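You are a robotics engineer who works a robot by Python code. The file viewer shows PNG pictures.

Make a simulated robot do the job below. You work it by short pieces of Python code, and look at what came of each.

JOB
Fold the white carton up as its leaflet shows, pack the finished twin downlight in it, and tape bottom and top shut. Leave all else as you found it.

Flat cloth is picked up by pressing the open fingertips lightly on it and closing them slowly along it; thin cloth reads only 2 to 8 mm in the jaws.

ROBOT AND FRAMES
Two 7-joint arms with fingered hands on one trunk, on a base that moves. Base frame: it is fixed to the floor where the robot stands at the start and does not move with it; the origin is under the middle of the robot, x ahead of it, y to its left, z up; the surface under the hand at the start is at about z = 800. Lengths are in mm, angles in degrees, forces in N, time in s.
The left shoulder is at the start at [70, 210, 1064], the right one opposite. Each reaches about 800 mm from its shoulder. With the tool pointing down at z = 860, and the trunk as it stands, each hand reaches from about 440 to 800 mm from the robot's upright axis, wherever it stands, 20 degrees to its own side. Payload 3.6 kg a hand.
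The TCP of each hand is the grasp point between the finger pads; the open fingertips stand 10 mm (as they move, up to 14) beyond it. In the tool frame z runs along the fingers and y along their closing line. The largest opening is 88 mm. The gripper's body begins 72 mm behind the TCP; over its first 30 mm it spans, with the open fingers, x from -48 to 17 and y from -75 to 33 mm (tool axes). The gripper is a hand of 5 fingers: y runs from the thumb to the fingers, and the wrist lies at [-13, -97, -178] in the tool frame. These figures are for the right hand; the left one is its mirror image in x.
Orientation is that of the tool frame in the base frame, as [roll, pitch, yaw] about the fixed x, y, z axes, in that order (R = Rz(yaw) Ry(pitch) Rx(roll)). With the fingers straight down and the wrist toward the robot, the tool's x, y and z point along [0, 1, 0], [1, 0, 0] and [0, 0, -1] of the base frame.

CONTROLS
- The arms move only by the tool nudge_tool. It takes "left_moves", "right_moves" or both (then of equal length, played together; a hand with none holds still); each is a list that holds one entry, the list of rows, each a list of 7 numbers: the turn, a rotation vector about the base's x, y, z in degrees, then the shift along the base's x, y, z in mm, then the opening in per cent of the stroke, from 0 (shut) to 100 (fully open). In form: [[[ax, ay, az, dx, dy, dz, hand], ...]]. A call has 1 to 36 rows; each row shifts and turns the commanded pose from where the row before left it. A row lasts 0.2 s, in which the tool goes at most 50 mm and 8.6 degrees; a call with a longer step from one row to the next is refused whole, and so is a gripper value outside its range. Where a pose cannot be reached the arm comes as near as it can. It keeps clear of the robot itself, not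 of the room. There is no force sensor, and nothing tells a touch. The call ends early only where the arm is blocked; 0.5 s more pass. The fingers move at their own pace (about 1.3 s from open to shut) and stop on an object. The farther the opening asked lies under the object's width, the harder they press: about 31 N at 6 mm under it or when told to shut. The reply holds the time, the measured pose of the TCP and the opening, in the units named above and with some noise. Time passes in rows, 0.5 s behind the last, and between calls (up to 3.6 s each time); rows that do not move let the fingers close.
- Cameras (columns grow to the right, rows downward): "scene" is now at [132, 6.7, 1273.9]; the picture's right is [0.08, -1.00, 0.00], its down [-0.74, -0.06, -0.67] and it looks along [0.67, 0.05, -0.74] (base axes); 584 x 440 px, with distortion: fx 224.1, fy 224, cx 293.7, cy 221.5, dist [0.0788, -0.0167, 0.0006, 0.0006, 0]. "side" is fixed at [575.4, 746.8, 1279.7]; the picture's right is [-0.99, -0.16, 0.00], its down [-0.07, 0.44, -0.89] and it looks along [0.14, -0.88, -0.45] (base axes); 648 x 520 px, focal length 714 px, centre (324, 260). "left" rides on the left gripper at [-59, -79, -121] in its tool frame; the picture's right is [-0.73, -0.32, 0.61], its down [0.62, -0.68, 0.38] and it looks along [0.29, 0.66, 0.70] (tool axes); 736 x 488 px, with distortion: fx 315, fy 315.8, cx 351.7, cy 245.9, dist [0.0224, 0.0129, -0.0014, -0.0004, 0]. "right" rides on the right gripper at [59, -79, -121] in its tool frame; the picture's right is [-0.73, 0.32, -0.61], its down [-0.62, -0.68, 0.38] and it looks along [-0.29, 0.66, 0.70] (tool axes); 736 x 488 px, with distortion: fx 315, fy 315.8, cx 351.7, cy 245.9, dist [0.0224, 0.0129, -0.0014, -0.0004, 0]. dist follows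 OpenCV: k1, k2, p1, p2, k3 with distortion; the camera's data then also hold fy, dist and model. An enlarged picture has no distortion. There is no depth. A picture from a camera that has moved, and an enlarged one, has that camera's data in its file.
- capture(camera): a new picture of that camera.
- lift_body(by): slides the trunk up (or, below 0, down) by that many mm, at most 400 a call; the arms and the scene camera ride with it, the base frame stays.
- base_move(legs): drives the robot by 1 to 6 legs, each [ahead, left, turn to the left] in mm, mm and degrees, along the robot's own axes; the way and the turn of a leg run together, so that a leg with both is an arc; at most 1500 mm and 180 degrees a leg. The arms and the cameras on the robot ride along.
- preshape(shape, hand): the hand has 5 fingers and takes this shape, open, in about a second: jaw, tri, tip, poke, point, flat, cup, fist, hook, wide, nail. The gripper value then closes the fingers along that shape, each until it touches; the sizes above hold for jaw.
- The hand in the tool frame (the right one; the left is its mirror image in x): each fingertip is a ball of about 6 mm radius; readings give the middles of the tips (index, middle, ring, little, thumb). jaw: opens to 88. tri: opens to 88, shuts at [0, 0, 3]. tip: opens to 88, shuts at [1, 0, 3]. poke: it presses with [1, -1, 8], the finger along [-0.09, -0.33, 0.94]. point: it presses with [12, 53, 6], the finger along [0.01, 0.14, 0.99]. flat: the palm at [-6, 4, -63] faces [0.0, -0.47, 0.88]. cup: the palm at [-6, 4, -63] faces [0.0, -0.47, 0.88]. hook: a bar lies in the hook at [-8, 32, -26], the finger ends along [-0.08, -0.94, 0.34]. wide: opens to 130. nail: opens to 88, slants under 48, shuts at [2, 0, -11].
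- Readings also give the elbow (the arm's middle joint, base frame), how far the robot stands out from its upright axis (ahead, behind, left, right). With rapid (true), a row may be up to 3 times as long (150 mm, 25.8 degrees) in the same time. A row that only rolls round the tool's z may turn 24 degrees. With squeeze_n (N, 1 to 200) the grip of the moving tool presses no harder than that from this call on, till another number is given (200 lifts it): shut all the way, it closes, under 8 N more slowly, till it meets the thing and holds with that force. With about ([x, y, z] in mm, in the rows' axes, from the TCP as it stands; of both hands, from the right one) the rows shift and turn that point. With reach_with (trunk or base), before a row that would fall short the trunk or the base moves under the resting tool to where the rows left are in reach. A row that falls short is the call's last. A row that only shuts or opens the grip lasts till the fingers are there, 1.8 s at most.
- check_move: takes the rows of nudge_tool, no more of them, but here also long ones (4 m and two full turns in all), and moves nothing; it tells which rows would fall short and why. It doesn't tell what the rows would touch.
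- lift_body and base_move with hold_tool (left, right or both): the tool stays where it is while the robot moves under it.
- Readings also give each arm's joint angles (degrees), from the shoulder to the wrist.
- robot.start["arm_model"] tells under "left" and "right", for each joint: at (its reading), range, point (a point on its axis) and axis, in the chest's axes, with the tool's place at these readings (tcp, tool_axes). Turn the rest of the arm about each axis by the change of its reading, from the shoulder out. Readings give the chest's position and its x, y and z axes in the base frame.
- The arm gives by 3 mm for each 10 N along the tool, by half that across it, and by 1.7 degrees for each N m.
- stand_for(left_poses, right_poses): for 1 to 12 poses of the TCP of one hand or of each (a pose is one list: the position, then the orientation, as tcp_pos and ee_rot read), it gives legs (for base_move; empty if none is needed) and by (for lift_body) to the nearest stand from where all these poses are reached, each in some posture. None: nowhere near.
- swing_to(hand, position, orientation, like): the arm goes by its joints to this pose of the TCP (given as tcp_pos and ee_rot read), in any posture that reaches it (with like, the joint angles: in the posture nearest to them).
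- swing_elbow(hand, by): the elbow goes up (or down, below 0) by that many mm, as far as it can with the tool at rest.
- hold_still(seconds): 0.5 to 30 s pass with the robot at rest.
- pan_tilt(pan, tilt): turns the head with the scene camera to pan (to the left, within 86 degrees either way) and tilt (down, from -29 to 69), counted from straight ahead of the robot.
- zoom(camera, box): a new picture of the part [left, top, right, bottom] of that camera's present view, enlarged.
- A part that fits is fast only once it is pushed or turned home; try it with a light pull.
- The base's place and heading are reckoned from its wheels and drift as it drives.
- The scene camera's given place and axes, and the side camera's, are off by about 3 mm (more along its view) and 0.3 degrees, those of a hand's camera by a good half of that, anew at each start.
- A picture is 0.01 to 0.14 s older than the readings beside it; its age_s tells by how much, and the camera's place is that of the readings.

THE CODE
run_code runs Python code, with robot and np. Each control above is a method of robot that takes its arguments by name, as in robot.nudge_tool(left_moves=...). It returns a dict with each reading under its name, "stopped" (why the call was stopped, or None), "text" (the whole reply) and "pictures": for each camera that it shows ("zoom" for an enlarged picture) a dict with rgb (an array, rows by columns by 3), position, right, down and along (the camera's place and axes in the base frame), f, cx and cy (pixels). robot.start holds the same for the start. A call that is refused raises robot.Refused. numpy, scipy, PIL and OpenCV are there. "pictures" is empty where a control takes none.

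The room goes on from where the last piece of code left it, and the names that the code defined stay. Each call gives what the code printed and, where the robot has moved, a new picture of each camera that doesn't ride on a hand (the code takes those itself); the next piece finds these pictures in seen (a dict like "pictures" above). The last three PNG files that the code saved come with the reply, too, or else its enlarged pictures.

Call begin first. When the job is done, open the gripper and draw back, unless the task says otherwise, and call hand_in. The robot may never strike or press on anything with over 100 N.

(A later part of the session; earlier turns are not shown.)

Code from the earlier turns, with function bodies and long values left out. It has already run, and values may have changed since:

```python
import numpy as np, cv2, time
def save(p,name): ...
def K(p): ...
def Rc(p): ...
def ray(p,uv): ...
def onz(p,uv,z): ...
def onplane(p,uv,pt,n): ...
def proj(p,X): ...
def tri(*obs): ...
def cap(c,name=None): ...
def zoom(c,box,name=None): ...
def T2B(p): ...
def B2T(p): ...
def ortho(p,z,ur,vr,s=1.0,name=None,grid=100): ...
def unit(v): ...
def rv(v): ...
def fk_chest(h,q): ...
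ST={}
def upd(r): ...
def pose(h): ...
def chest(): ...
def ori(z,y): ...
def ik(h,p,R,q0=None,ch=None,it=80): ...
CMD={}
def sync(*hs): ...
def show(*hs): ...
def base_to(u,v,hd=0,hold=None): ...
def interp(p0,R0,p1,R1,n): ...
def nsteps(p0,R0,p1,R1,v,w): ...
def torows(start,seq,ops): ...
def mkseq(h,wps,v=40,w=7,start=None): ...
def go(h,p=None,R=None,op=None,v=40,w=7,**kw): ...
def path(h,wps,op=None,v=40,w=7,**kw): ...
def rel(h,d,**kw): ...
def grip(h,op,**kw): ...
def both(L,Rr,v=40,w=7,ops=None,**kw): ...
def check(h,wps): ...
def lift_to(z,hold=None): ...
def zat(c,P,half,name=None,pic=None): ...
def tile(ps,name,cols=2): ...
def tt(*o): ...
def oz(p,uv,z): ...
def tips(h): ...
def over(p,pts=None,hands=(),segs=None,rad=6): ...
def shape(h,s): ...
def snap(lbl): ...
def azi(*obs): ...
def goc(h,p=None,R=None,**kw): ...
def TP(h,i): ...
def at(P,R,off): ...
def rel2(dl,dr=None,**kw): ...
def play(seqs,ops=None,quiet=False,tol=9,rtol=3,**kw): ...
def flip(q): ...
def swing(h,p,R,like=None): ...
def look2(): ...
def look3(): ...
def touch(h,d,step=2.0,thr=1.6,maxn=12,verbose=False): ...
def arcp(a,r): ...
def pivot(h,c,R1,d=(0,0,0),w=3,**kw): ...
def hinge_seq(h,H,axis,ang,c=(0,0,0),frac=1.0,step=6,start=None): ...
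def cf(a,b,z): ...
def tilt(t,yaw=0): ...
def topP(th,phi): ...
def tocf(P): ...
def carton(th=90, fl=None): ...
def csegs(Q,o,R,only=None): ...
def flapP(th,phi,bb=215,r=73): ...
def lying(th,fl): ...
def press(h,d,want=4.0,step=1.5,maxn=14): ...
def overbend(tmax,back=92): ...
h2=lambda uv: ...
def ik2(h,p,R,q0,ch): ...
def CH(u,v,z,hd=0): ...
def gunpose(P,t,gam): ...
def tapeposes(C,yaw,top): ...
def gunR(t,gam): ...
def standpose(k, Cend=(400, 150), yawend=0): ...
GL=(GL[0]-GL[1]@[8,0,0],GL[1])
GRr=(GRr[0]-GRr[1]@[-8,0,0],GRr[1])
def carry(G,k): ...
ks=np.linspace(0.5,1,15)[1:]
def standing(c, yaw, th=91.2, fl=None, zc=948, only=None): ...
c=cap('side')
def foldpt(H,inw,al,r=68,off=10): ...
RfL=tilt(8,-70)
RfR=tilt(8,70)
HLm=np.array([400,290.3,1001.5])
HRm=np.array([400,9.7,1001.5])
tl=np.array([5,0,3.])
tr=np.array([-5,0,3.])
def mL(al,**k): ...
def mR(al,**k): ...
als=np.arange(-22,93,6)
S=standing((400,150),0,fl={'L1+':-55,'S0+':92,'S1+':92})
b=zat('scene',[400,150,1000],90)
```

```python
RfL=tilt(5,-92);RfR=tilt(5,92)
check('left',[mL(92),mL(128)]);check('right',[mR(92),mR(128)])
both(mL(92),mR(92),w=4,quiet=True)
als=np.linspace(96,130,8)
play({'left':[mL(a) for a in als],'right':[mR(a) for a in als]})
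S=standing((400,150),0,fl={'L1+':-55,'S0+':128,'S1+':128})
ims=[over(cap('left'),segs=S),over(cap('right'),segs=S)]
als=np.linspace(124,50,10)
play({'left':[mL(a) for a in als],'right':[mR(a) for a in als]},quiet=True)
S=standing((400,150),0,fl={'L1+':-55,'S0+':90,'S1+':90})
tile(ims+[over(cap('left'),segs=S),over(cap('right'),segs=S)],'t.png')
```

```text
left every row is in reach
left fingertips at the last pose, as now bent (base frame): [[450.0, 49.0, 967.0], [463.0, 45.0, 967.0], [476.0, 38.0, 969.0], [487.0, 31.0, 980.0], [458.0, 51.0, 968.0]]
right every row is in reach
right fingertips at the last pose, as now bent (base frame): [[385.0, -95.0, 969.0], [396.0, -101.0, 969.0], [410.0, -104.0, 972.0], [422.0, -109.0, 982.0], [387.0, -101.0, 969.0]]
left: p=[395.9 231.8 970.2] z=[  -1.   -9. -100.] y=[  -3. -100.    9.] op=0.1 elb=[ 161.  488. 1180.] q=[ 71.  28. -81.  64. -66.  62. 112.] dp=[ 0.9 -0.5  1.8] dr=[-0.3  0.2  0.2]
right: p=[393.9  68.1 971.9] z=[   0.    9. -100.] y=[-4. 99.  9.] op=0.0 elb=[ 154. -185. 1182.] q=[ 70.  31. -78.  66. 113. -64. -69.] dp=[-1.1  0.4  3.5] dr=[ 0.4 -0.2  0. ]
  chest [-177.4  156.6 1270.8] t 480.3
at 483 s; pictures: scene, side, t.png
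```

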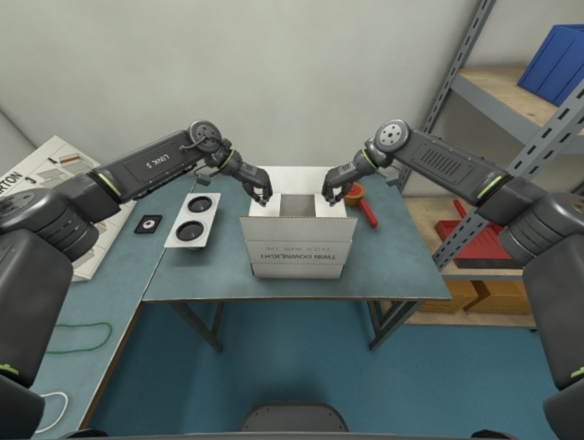

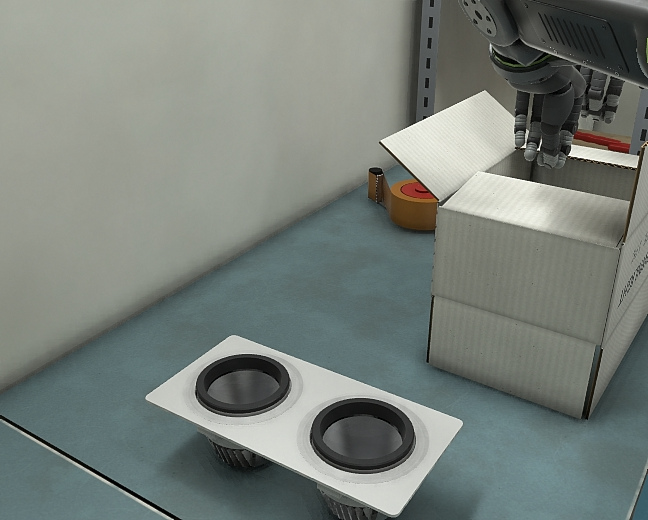

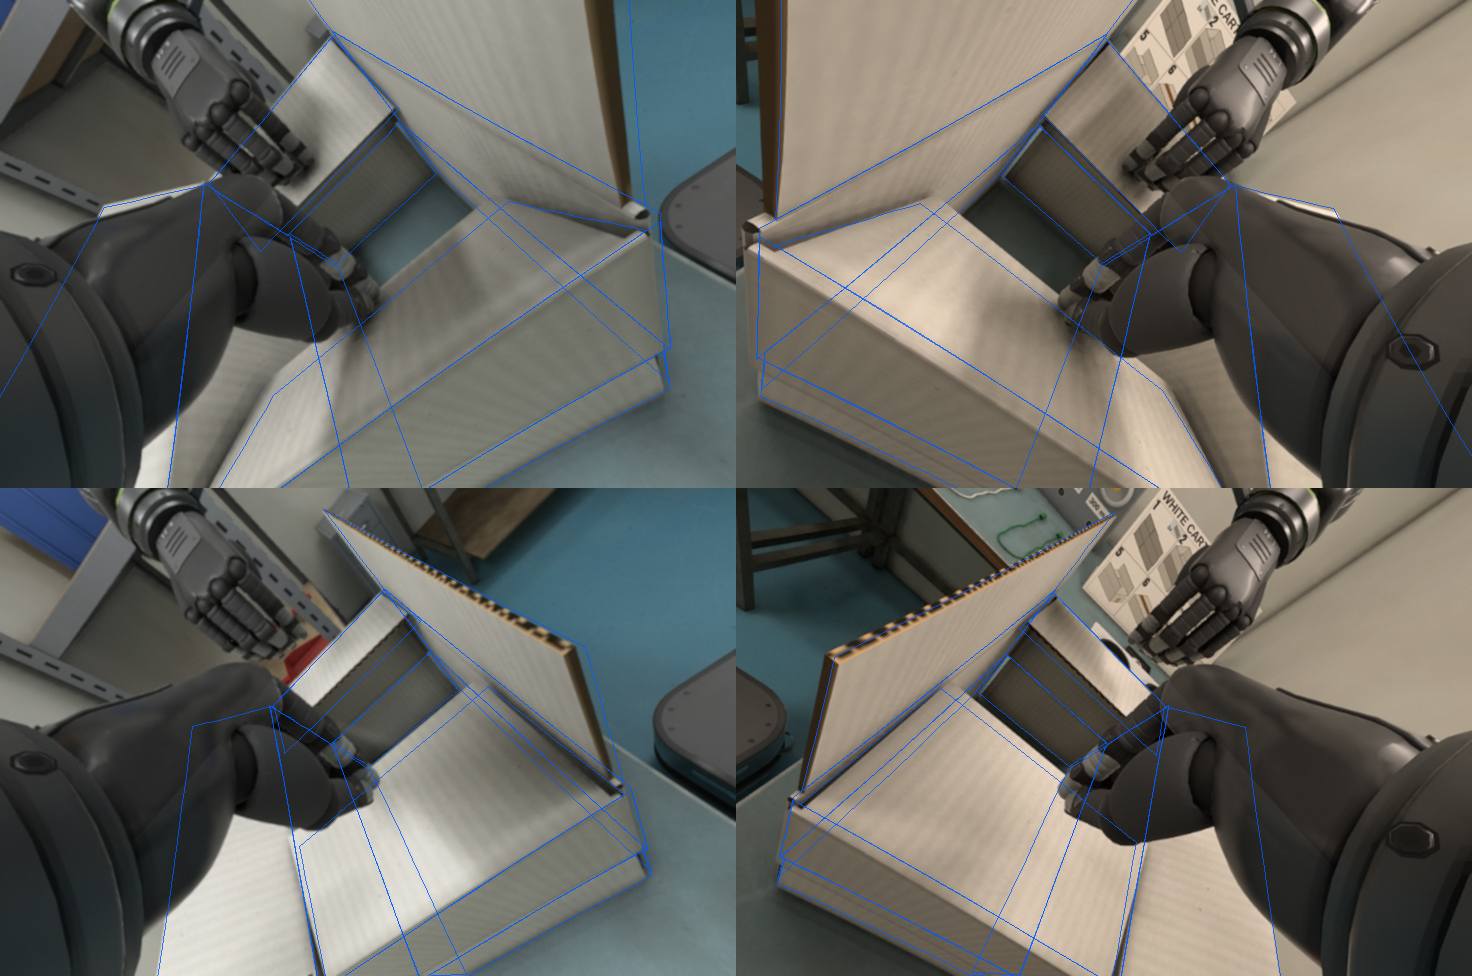

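```python
def minors(amax):
    als=np.linspace(60,amax,14)
    play({'left':[mL(a) for a in als],'right':[mR(a) for a in als]},quiet=True)
    als=np.linspace(amax-5,40,12)
    play({'left':[mL(a) for a in als],'right':[mR(a) for a in als]},quiet=True)
minors(139)
S=standing((400,150),0,fl={'L1+':-55,'S0+':90,'S1+':90},only=['S0+','S1+','L0','L1'])
c=zat('side',[400,250,1000],110)
tile([over(c,segs=S),over(zat('scene',[400,150,1000],80),segs=S),over(cap('left'),segs=S),over(cap('right'),segs=S)],'t.png')
```

```text
at 489 s; pictures: scene, side, t.png
```

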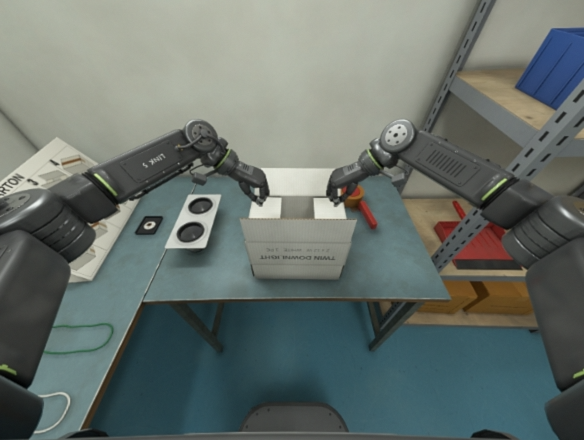

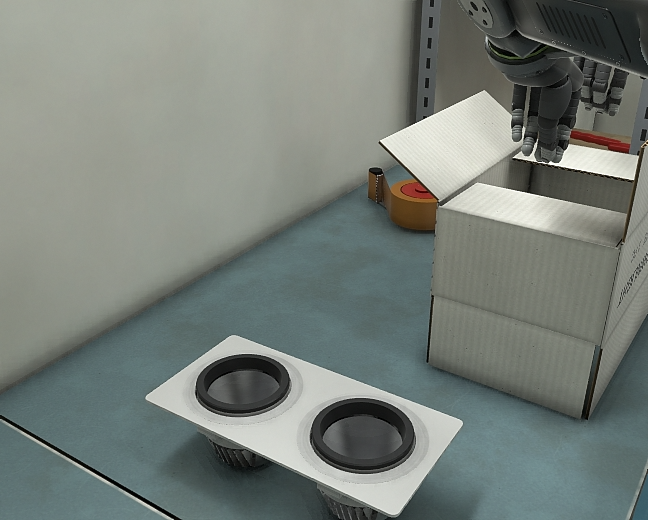

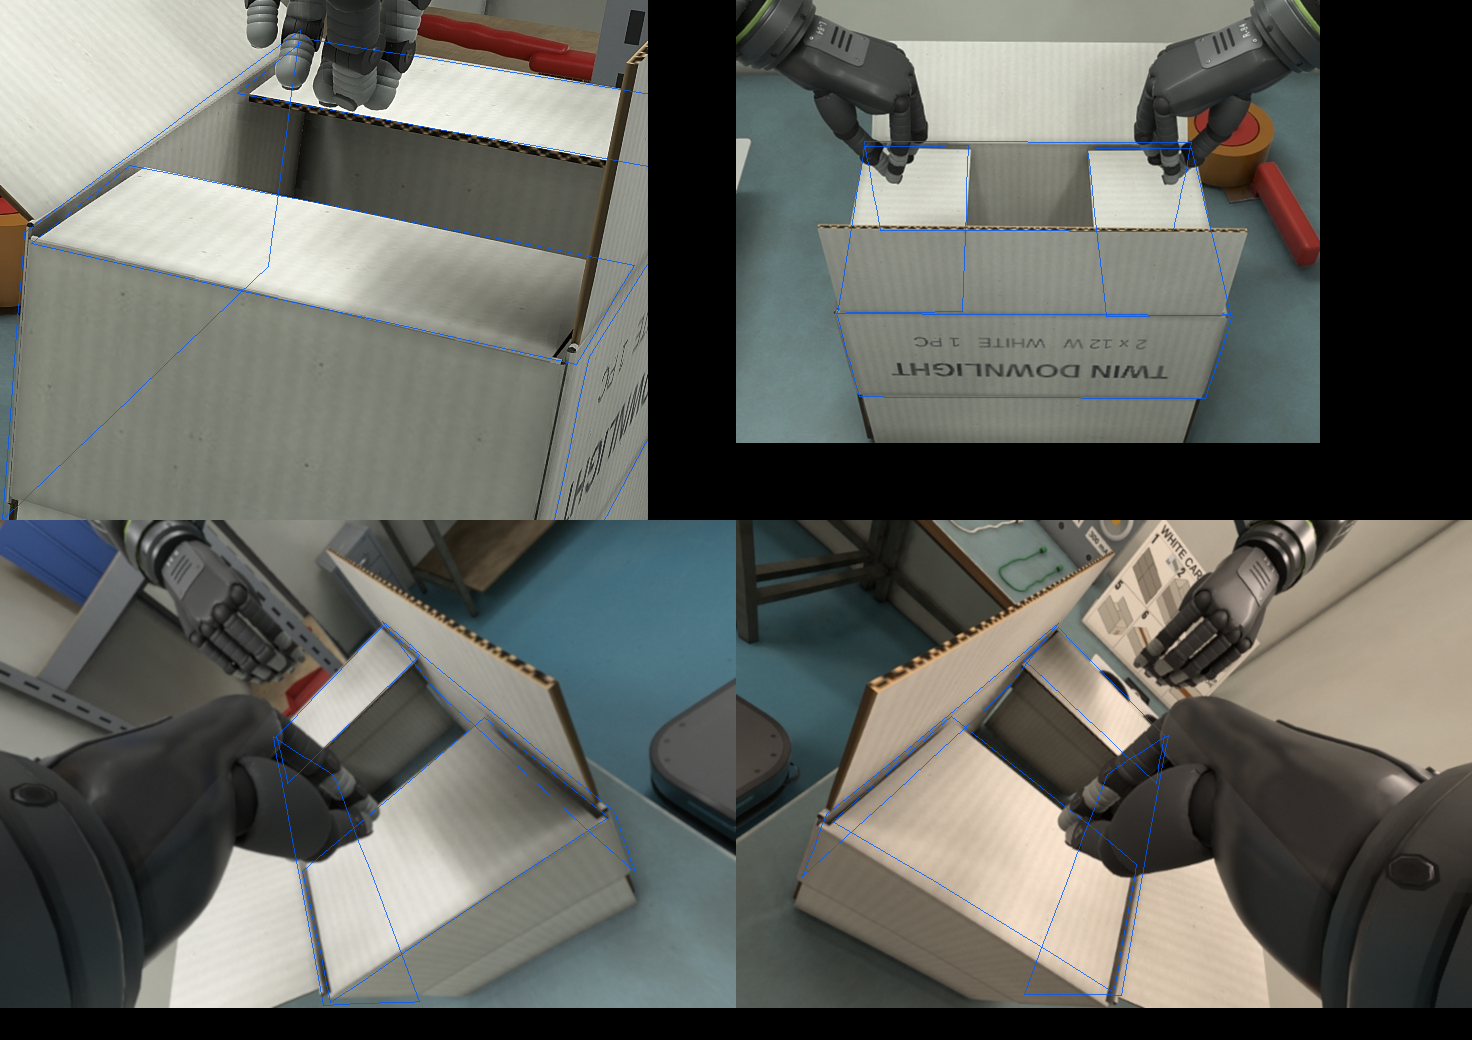

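```python
both(([380,400,1130],tilt(10,-60)),([380,-40,1160],tilt(10,60)),quiet=True,ops={'left':100,'right':60})
go('left',[330,480,1100],tilt(20,-40),quiet=True)
Rg=tilt(10,6);Pg=np.array([307.5,150,1073.])-Rg@[-4,0,2]
goc('right',Pg+[0,0,60],Rg,quiet=True);go('right',Pg,v=15,quiet=True);grip('right',0,squeeze_n=25)
C0=np.array([400,150,0.]);C1=np.array([450,160,0.]);YAW=48
seq=[(C0+(C1-C0)*k+rv([0,0,YAW*k])@(Pg-C0),rv([0,0,YAW*k])@Rg) for k in np.linspace(0,1,25)[1:]]
play({'right':seq})
S=standing(C1,YAW,fl={'L1+':-55,'S0+':90,'S1+':90})
tile([over(cap('side'),segs=S),over(zat('scene',[450,160,950],100),segs=S)],'t.png')
```

```text
right: p=[ 309.   155.  1073.2] z=[ 18.   1. -98.] y=[98. 10. 18.] op=0.0 elb=[ 174. -136. 1361.] q=[ 111.   21. -118.  122.   46.  -72.  109.] dp=[ 2.3  1.1 -1.8] dr=[-0.4 -0.1 -0.1]
  chest [-177.5  159.6 1270.2] t 501.2
right: p=[ 387.2   93.7 1074.5] z=[ 10.  14. -99.] y=[58. 80. 17.] op=0.0 elb=[ 140. -222. 1339.] q=[ 108.   38. -122.   99.  101.  -21.    1.] dp=[ 2.6  0.3 -0.5] dr=[-0.2  0.2 -0. ]
  chest [-177.9  160.4 1271.3] t 506.6
at 507 s; pictures: scene, side, t.png
```

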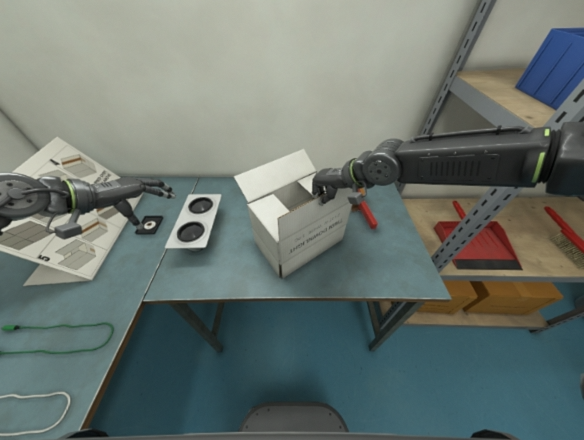

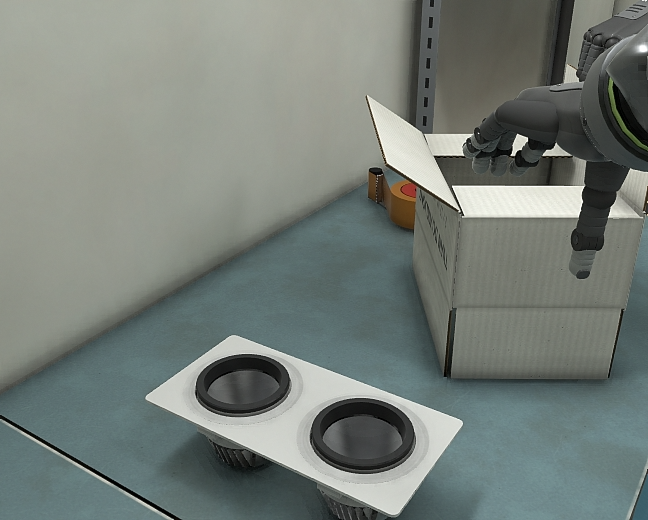

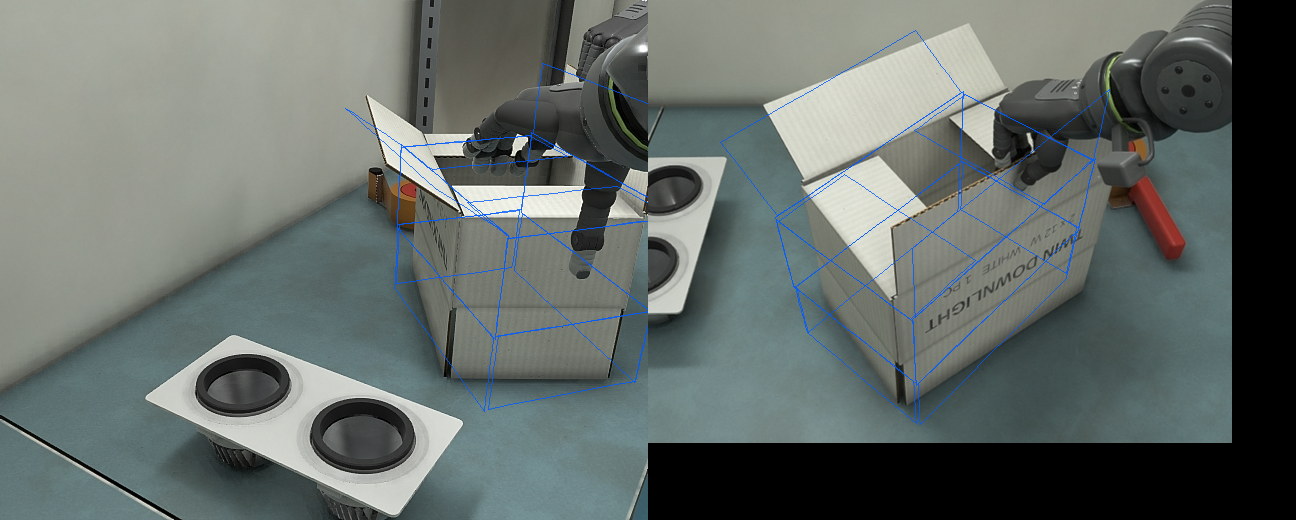

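```python
pivot('right',[0,0,2],rv([0,0,13])@CMD['right'][1],d=[0,5,0],w=2,quiet=True)
grip('right',70,quiet=True);rel('right',[0,0,70],quiet=True)
go('right',[400,-130,1120],tilt(5,70),op=100,quiet=True)
go('left',[300,560,1100],tilt(20,-30),quiet=True)
base_to(20,190,0)
upd(robot.pan_tilt(pan=-5,tilt=58))
b=zat('scene',[450,160,950],130);c=cap('side')
tile([over(c,segs=S),over(b,segs=S)],'t.png');show()
```

```text
base [ 17.7 190.2   0. ] 0.3000000000000007 None
left: p=[ 499.3  594.9 1098.8] z=[ 30. -17. -94.] y=[ 82. -46.  35.] op=86.8 elb=[  83.  708. 1283.] q=[ 68.  96. -78. 108. -57.  28. 140.] dp=[ 1.6  0.1 -0.4] dr=[ 0.   0.1 -0. ]
right: p=[ 607.4  -93.  1120.7] z=[   3.    8. -100.] y=[33. 94.  9.] op=81.1 elb=[ 291. -259. 1292.] q=[ 97.  56. -98.  72. 130. -66. -62.] dp=[ 0.8  1.  -0.9] dr=[ 0.   0.1 -0. ]
  chest [  25.1  191.1 1273.9] t 519.4
at 522 s; pictures: scene, side, t.png
```

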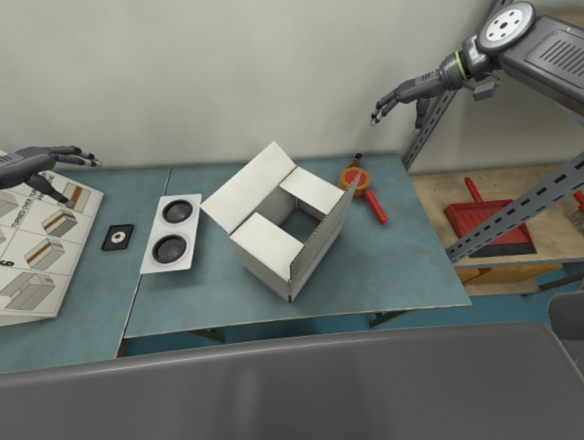

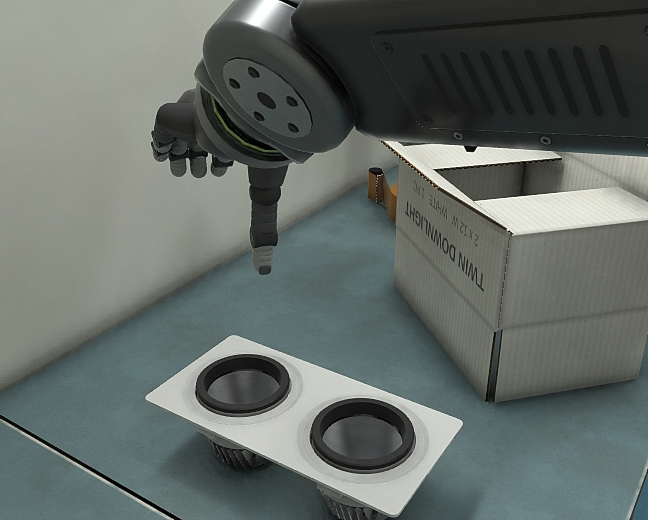

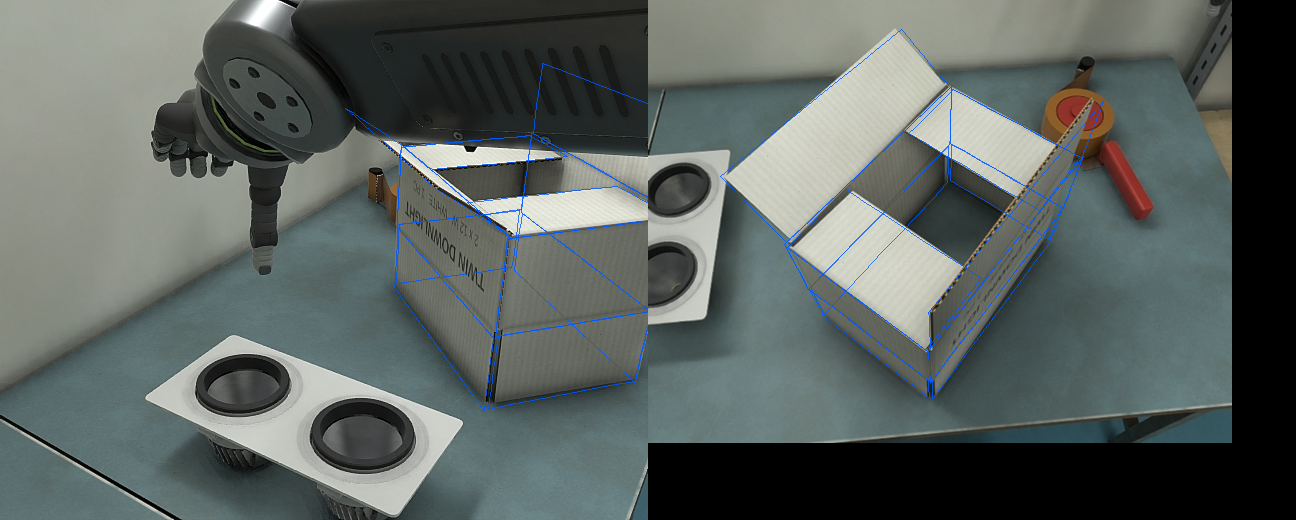

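```python
RG=tilt(0,98.6)
check('right',[([575,-130,930],RG),[575,-130,818]])
goc('right',[575,-130,930],RG)
H1=cap('right');H2=zat('scene',[640,-120,840],60);
h3=zat('right',[600,-125,840],200)
tile([H1,H2,h3],'t.png')
ortho(H2,850,(480,720),(-200,-40),4,'o.png',20);
```

```text
right right hand would fall short: row 2 (row 2: joint 5, 6 at its end (1 is at the shoulder); short by 26.0 mm and 0.0 degrees; the last pose is in reach with the trunk moved by -50.0 mm; with reach_with the robot looks for a place from which the rows are in reach)
right fingertips at the last pose, as now bent (base frame): [[481.0, -305.0, 816.0], [495.0, -308.0, 814.0], [508.0, -312.0, 817.0], [520.0, -317.0, 834.0], [459.0, -403.0, 817.0]]
right: p=[ 574.8 -130.7  929.8] z=[   1.   -0. -100.] y=[-15.  99.  -0.] op=81.1 elb=[ 325. -213. 1211.] q=[  75.   45.  -98.   48.  132.  -76. -107.] dp=[-0.2 -0.7 -0.2] dr=[-0.1 -0.4  0.2]
  chest [  24.1  189.5 1274.8] t 526.6
at 530 s; pictures: scene, side, t.png, o.png
```

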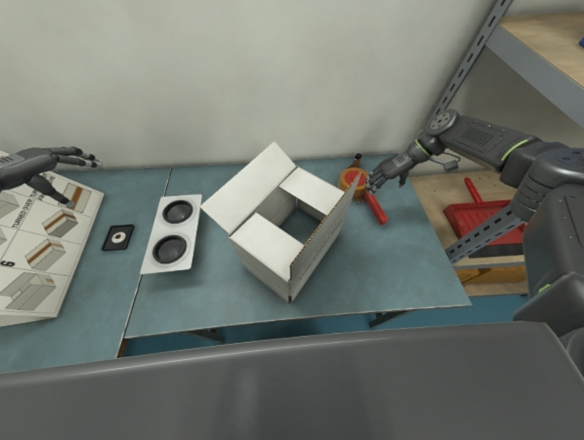

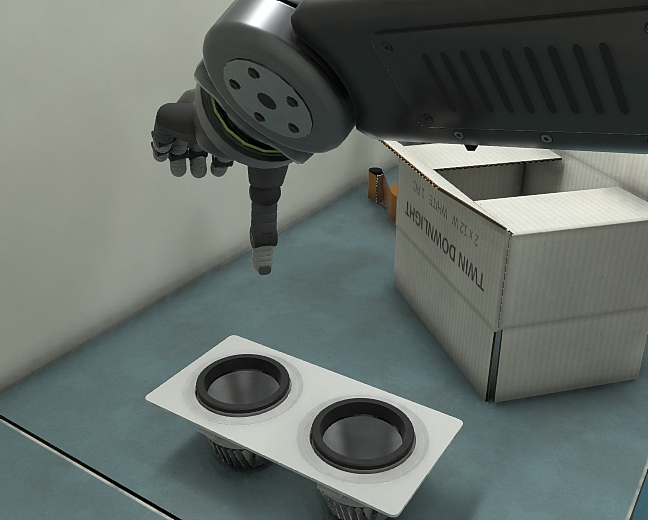

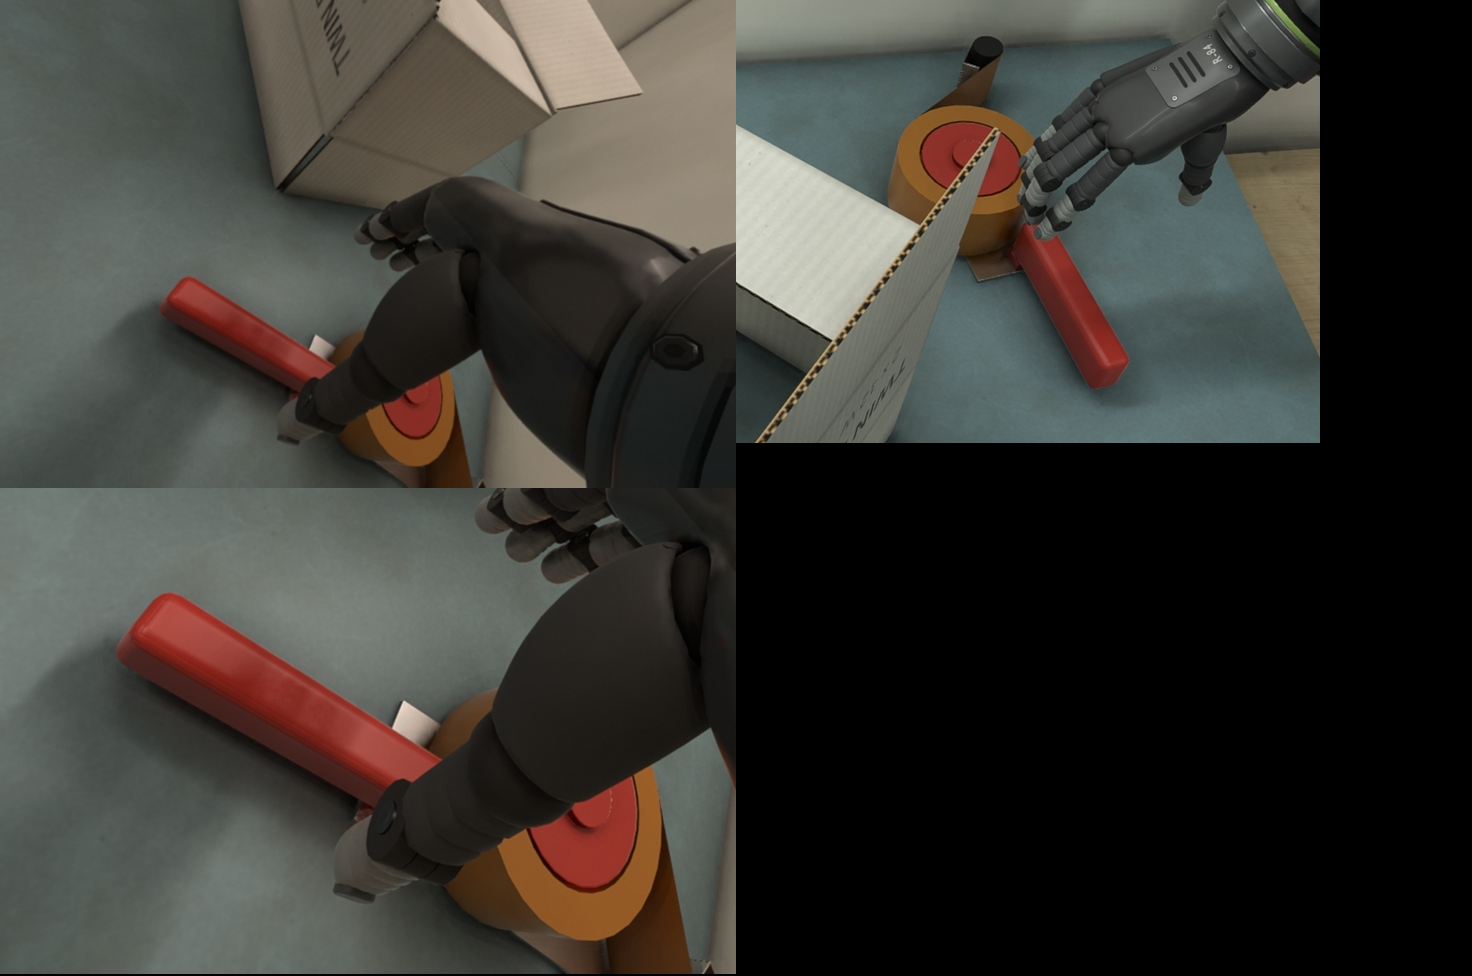

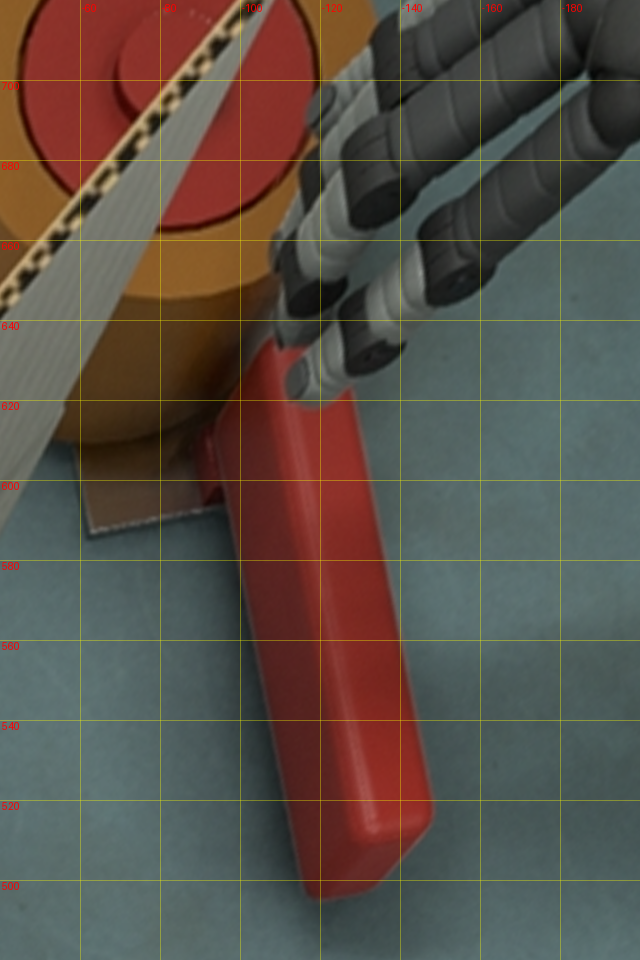

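```python
print(tt((h3,(166,108)),(H2,(370,369))),tt((h3,(134,146)),(H2,(390,358))),tt((h3,(120,168)),(H2,(378,383))),tt((h3,(404,213)),(H2,(242,279))))
o1=ortho(h3,850,(480,720),(-200,-40),4,None,20);tile([o1],'o.png')
lift_to(1200);sync();show()
check('right',[[578,-127,860],[578,-127,816]])
```

```text
(array([ 513.7, -136.8,  840.3]), array([1.4, 1.4])) (array([ 518.2, -152.3,  843. ]), array([3.2, 3.2])) (array([ 517.7, -152.8,  813.6]), array([1.5, 1.5])) (array([620.3, -82.1, 802.8]), array([1.3, 1.3]))
left: p=[ 499.8  595.8 1024.2] z=[ 30. -17. -94.] y=[ 82. -46.  35.] op=86.8 elb=[  84.  709. 1209.] q=[ 71.  96. -80. 108. -57.  28. 140.] dp=[0. 0. 0.] dr=[0. 0. 0.]
right: p=[ 575.1 -132.5  856.2] z=[   1.   -0. -100.] y=[-15.  99.  -0.] op=81.1 elb=[ 325. -217. 1138.] q=[  75.   45.  -98.   48.  132.  -76. -107.] dp=[0. 0. 0.] dr=[0. 0. 0.]
  chest [  25.1  189.8 1200.5] t 533.5
right every row is in reach
right fingertips at the last pose, as now bent (base frame): [[484.0, -303.0, 813.0], [498.0, -306.0, 811.0], [511.0, -309.0, 814.0], [523.0, -315.0, 831.0], [463.0, -401.0, 814.0]]
at 534 s; pictures: scene, side, o.png
```

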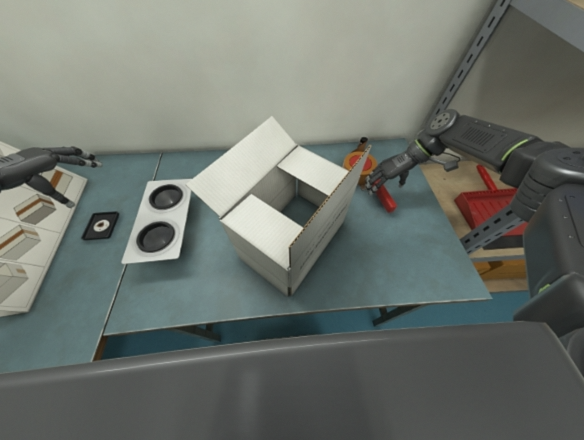

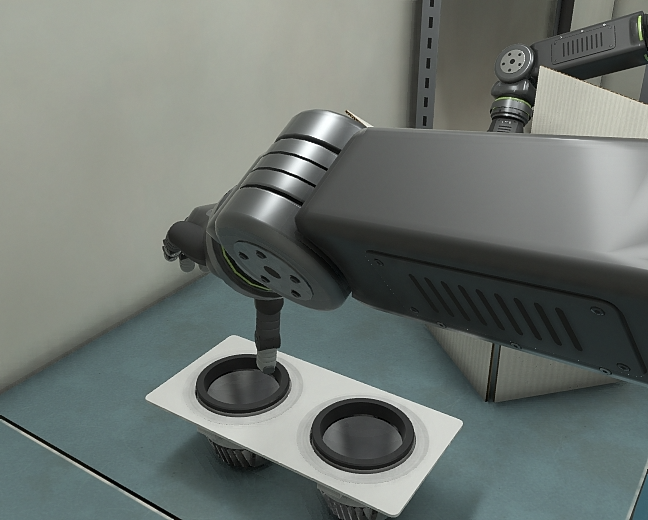

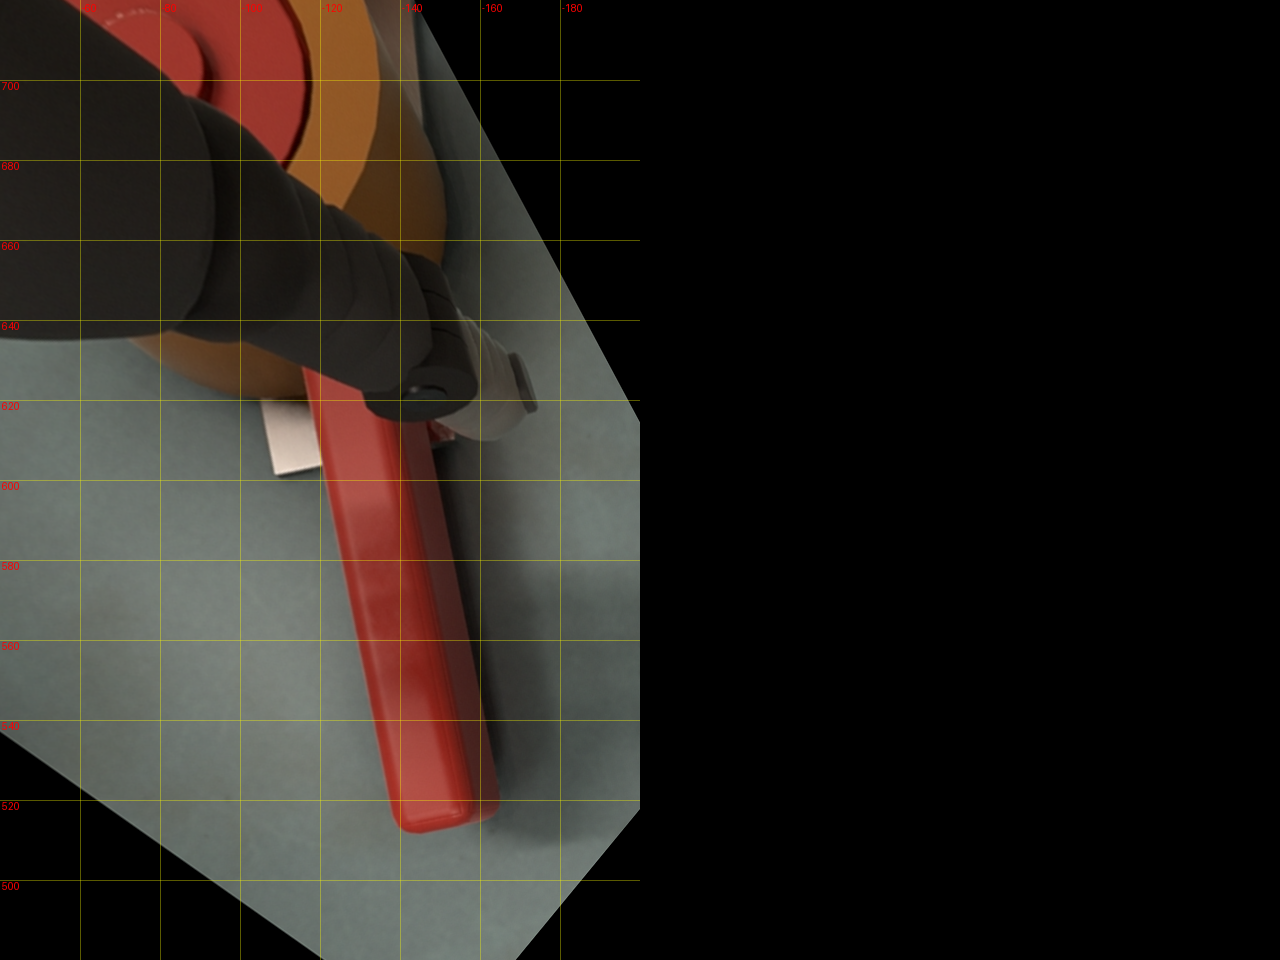

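```python
RG=tilt(0,101);PG=np.array([586,-130,822.])
go('right',PG+[0,0,30],RG,v=10,op=70,quiet=True);sync('right');go('right',PG,v=8)
ims=[over(cap('right'),hands=['right'])]
grip('right',0,squeeze_n=200);print(ST['right_fingertips'])
ims+=[over(cap('right'),hands=['right']),zat('scene',[660,-120,840],60)]
rel('right',[-10,0,40],v=6);print(ST['right_fingertips'])
ims+=[over(cap('right'),hands=['right']),zat('scene',[660,-120,860],60)]
tile(ims,'t.png')
```

```text
right: p=[ 585.8 -129.8  823.1] z=[  -1.    0. -100.] y=[-19.  98.   0.] op=60.8 elb=[ 348. -169. 1113.] q=[  72.   35. -101.   30.  137.  -81. -116.] dp=[-0.2  0.2  1.1] dr=[ 0.1  0.  -0.1]
  chest [  25.1  189.3 1199.8] t 539.1
right: p=[ 585.4 -129.9  822.8] z=[  -1.    0. -100.] y=[-19.  98.   0.] op=12.3 elb=[ 354. -172. 1113.] q=[  72.   35. -101.   30.  137.  -81. -117.] dp=[-0.6  0.1  0.8] dr=[-0.   0.1  0.1]
  chest [  25.1  189.3 1199.8] t 541.8
[[4.1, 11.6, 2.8], [-8.8, 12.2, 3.8], [-22.6, 12.6, 0.3], [-36.4, 11.0, -10.6], [1.4, -16.4, 2.7]]
right: p=[ 574.7 -129.6  863.3] z=[  -1.   -0. -100.] y=[-19.  98.   0.] op=11.7 elb=[ 332. -212. 1145.] q=[  79.   44. -105.   48.  137.  -77. -109.] dp=[-1.3  0.4  1.3] dr=[-0.1 -0.1  0. ]
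  chest [  26.2  189.6 1196.2] t 543.7
[[5.3, 12.7, 4.1], [-10.2, 12.6, 3.0], [-22.5, 10.4, -0.6], [-34.8, 11.0, -10.9], [2.4, -16.3, 2.1]]
at 544 s; pictures: scene, side, t.png
```

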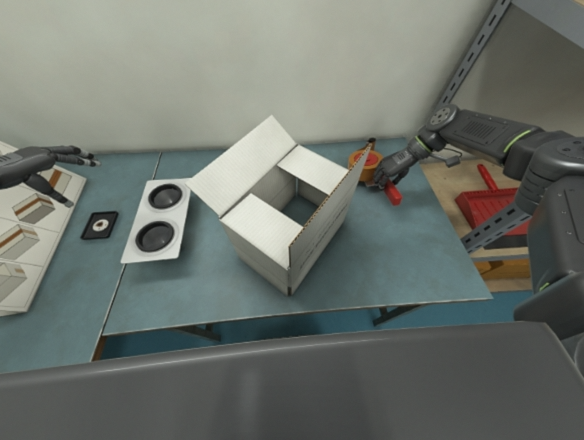

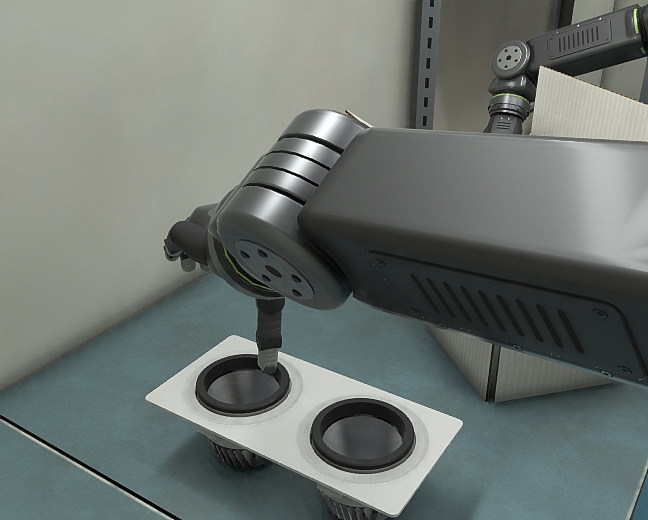

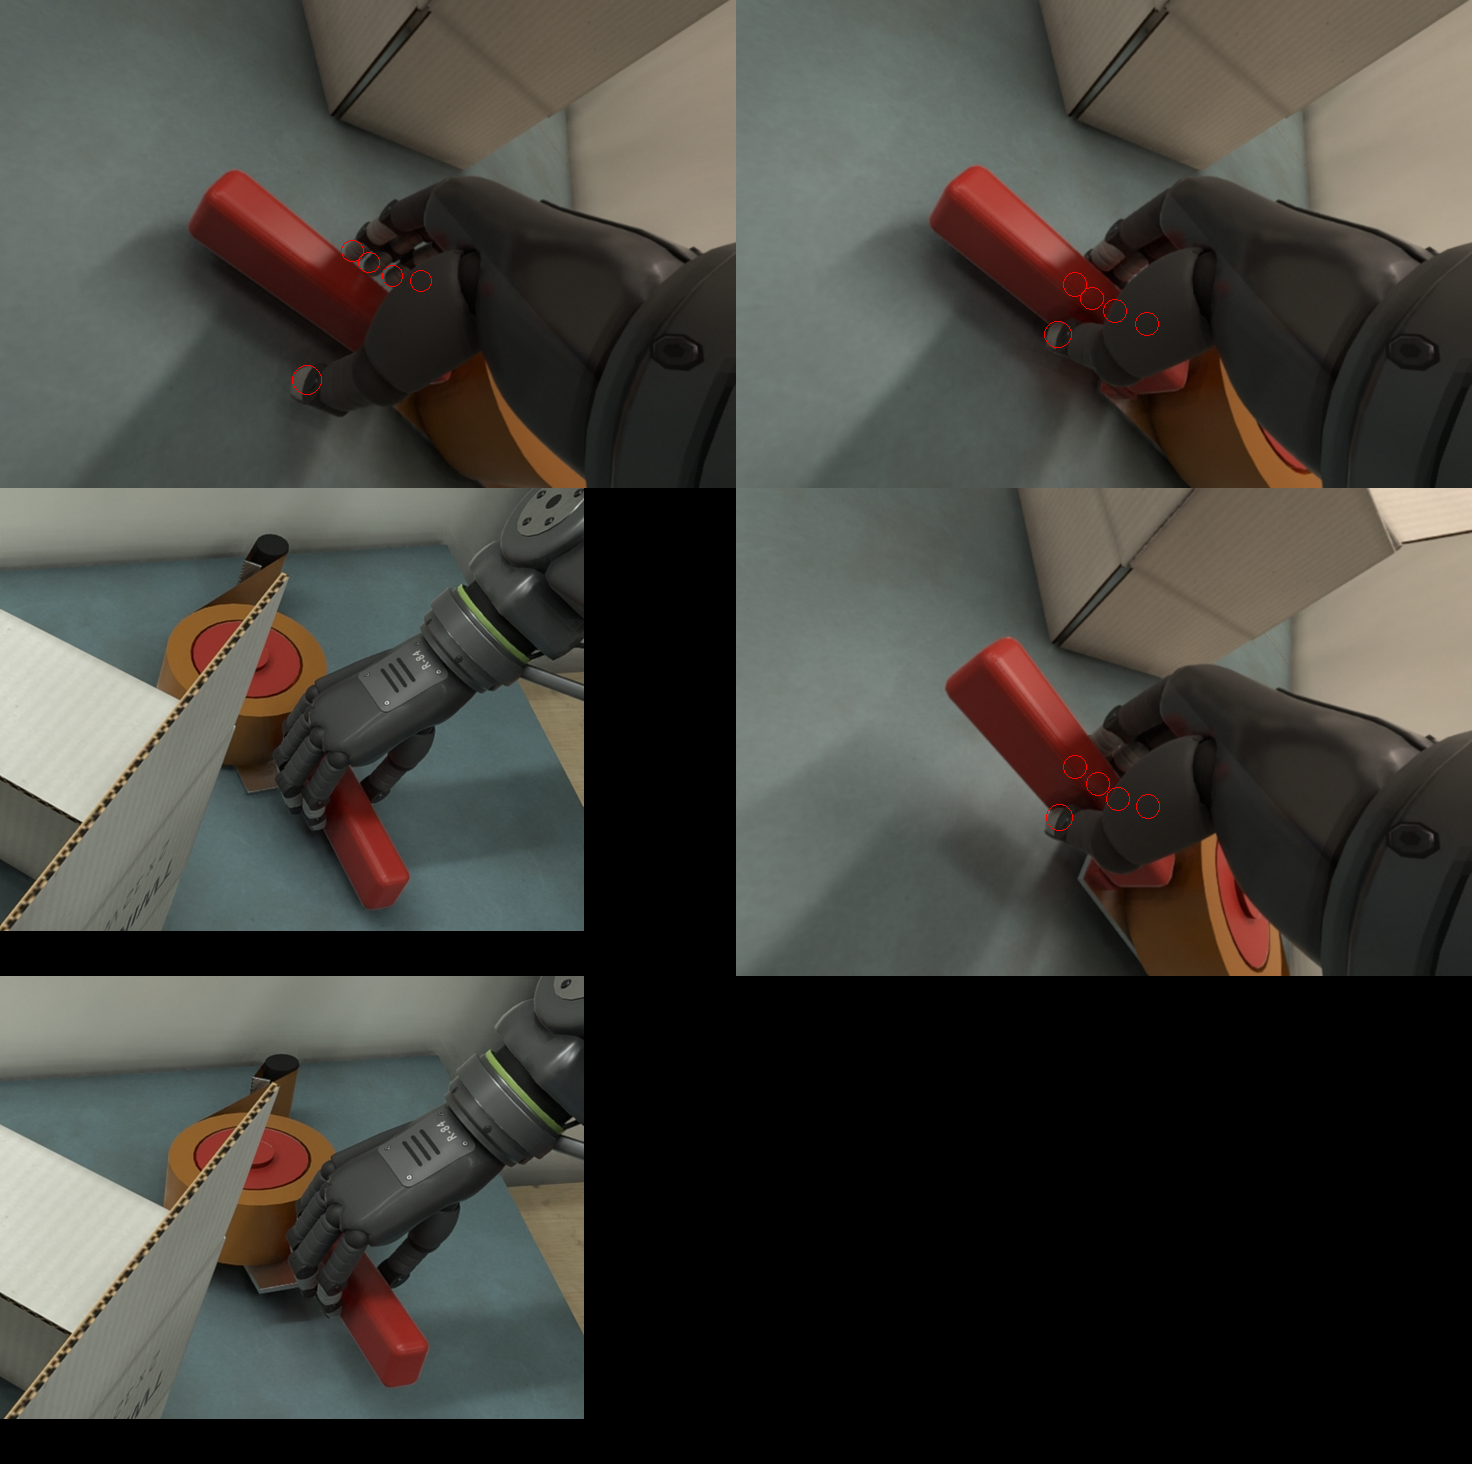

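```python
GUN_HOME=dict(P=PG.copy(),R=RG.copy(),base=(17.7,190.2,0.3),z=1200)
go('right',PG,v=6);grip('right',60,quiet=True);grip('right',0);print(ST['right_fingertips'])
ims=[over(cap('right'),hands=['right']),zat('scene',[660,-120,840],60)];tile(ims,'t.png')
cR=np.array([-109,24,0.])  # roll centre in the tool frame
print(PG+RG@cR)
def gl(c,yaw,z=822):
    R=tilt(0,yaw);p=np.array([c[0],c[1],0])-R@cR;p[2]=z;return (p,R)
way=[((685,-110),95),((670,-150),70),((640,-185),40),((600,-200),10),((540,-200),-20),((470,-190),-45),((400,-180),-65),((330,-170),-80),((280,-165),-90)]
wps=[gl(c,y) for c,y in way]
for p,R in wps: print(p,'roller',p+R@[-222,-35,0],'hend',p+R@[75,0,0],'cam',p+R@[59,-79,-121],'wrist',p+R@[-13,-97,-178])
check('right',wps)
```

```text
right: p=[ 584.9 -130.2  824. ] z=[  -0.    1. -100.] y=[-19.  98.   1.] op=11.6 elb=[ 347. -176. 1113.] q=[  73.   36. -102.   32.  138.  -80. -116.] dp=[-1.1 -0.2  2. ] dr=[ 0.3 -0.4 -0. ]
  chest [  25.7  189.8 1196.2] t 545.6
right: p=[ 585.2 -129.8  824.3] z=[  -0.    0. -100.] y=[-19.  98.   0.] op=11.8 elb=[ 349. -174. 1115.] q=[  73.   36. -102.   32.  138.  -80. -116.] dp=[-0.8  0.2  2.3] dr=[ 0.1 -0.4  0.2]
  chest [  25.8  190.  1196.2] t 549.4
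[[5.8, 11.6, 3.4], [-9.7, 10.1, 2.8], [-23.2, 8.7, 0.7], [-35.5, 8.0, -11.0], [0.7, -18.1, 3.7]]
[688.4 -85.6 822. ]
[ 578.5 -143.4  822. ] roller [ 802.7 -158.9  822. ] hend [ 503.8 -149.9  822. ] cam [ 526.6 -227.3  943. ] wrist [ 599.9 -238.9 1000. ]
[ 559.4 -135.3  822. ] roller [ 756.  -244.1  822. ] hend [ 488.9 -109.6  822. ] cam [ 476.9 -189.3  943. ] wrist [ 538.4 -230.9 1000. ]
[ 551.6 -116.9  822. ] roller [ 667.4 -309.5  822. ] hend [503.3 -59.5 822. ] cam [ 453.1 -122.5  943. ] wrist [ 485.6 -189.2 1000. ]
[557.4 -96.8 822. ] roller [ 561.5 -321.5  822. ] hend [544.4 -23.  822. ] cam [469.4 -52.4 943. ] wrist [ 464.2 -126.5 1000. ]
[554.7 -89.4 822. ] roller [ 445.9 -286.   822. ] hend [580.4 -18.9 822. ] cam [500.7  -6.9 943. ] wrist [ 459.1  -68.4 1000. ]
[530.1 -96.  822. ] roller [ 348.4 -228.2  822. ] hend [583.1 -42.9 822. ] cam [516.    1.6 943. ] wrist [ 452.3  -36.6 1000. ]
[ 488.6 -112.2  822. ] roller [ 272.7 -174.3  822. ] hend [556.6 -80.5 822. ] cam [508.7 -15.7 943. ] wrist [ 435.9  -29.8 1000. ]
[ 433.2 -127.4  822. ] roller [ 208.5 -131.5  822. ] hend [ 507.  -114.4  822. ] cam [477.6 -39.4 943. ] wrist [ 403.5  -34.2 1000. ]
[ 389. -141.  822.] roller [ 167. -106.  822.] hend [ 464. -141.  822.] cam [448. -62. 943.] wrist [ 376.  -44. 1000.]
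right right hand would fall short: row 9 (row 9: joint 3, 6 at its end (1 is at the shoulder); short by 13.0 mm and 3.0 degrees; the last pose is in reach with the trunk moved by -50.0 mm; with reach_with the robot looks for a place from which the rows are in reach)
right fingertips at the last pose, as now bent (base frame): [[298.0, -300.0, 819.0], [285.0, -293.0, 821.0], [272.0, -286.0, 823.0], [261.0, -280.0, 834.0], [305.0, -271.0, 820.0]]
at 549 s; pictures: scene, side, t.png
```

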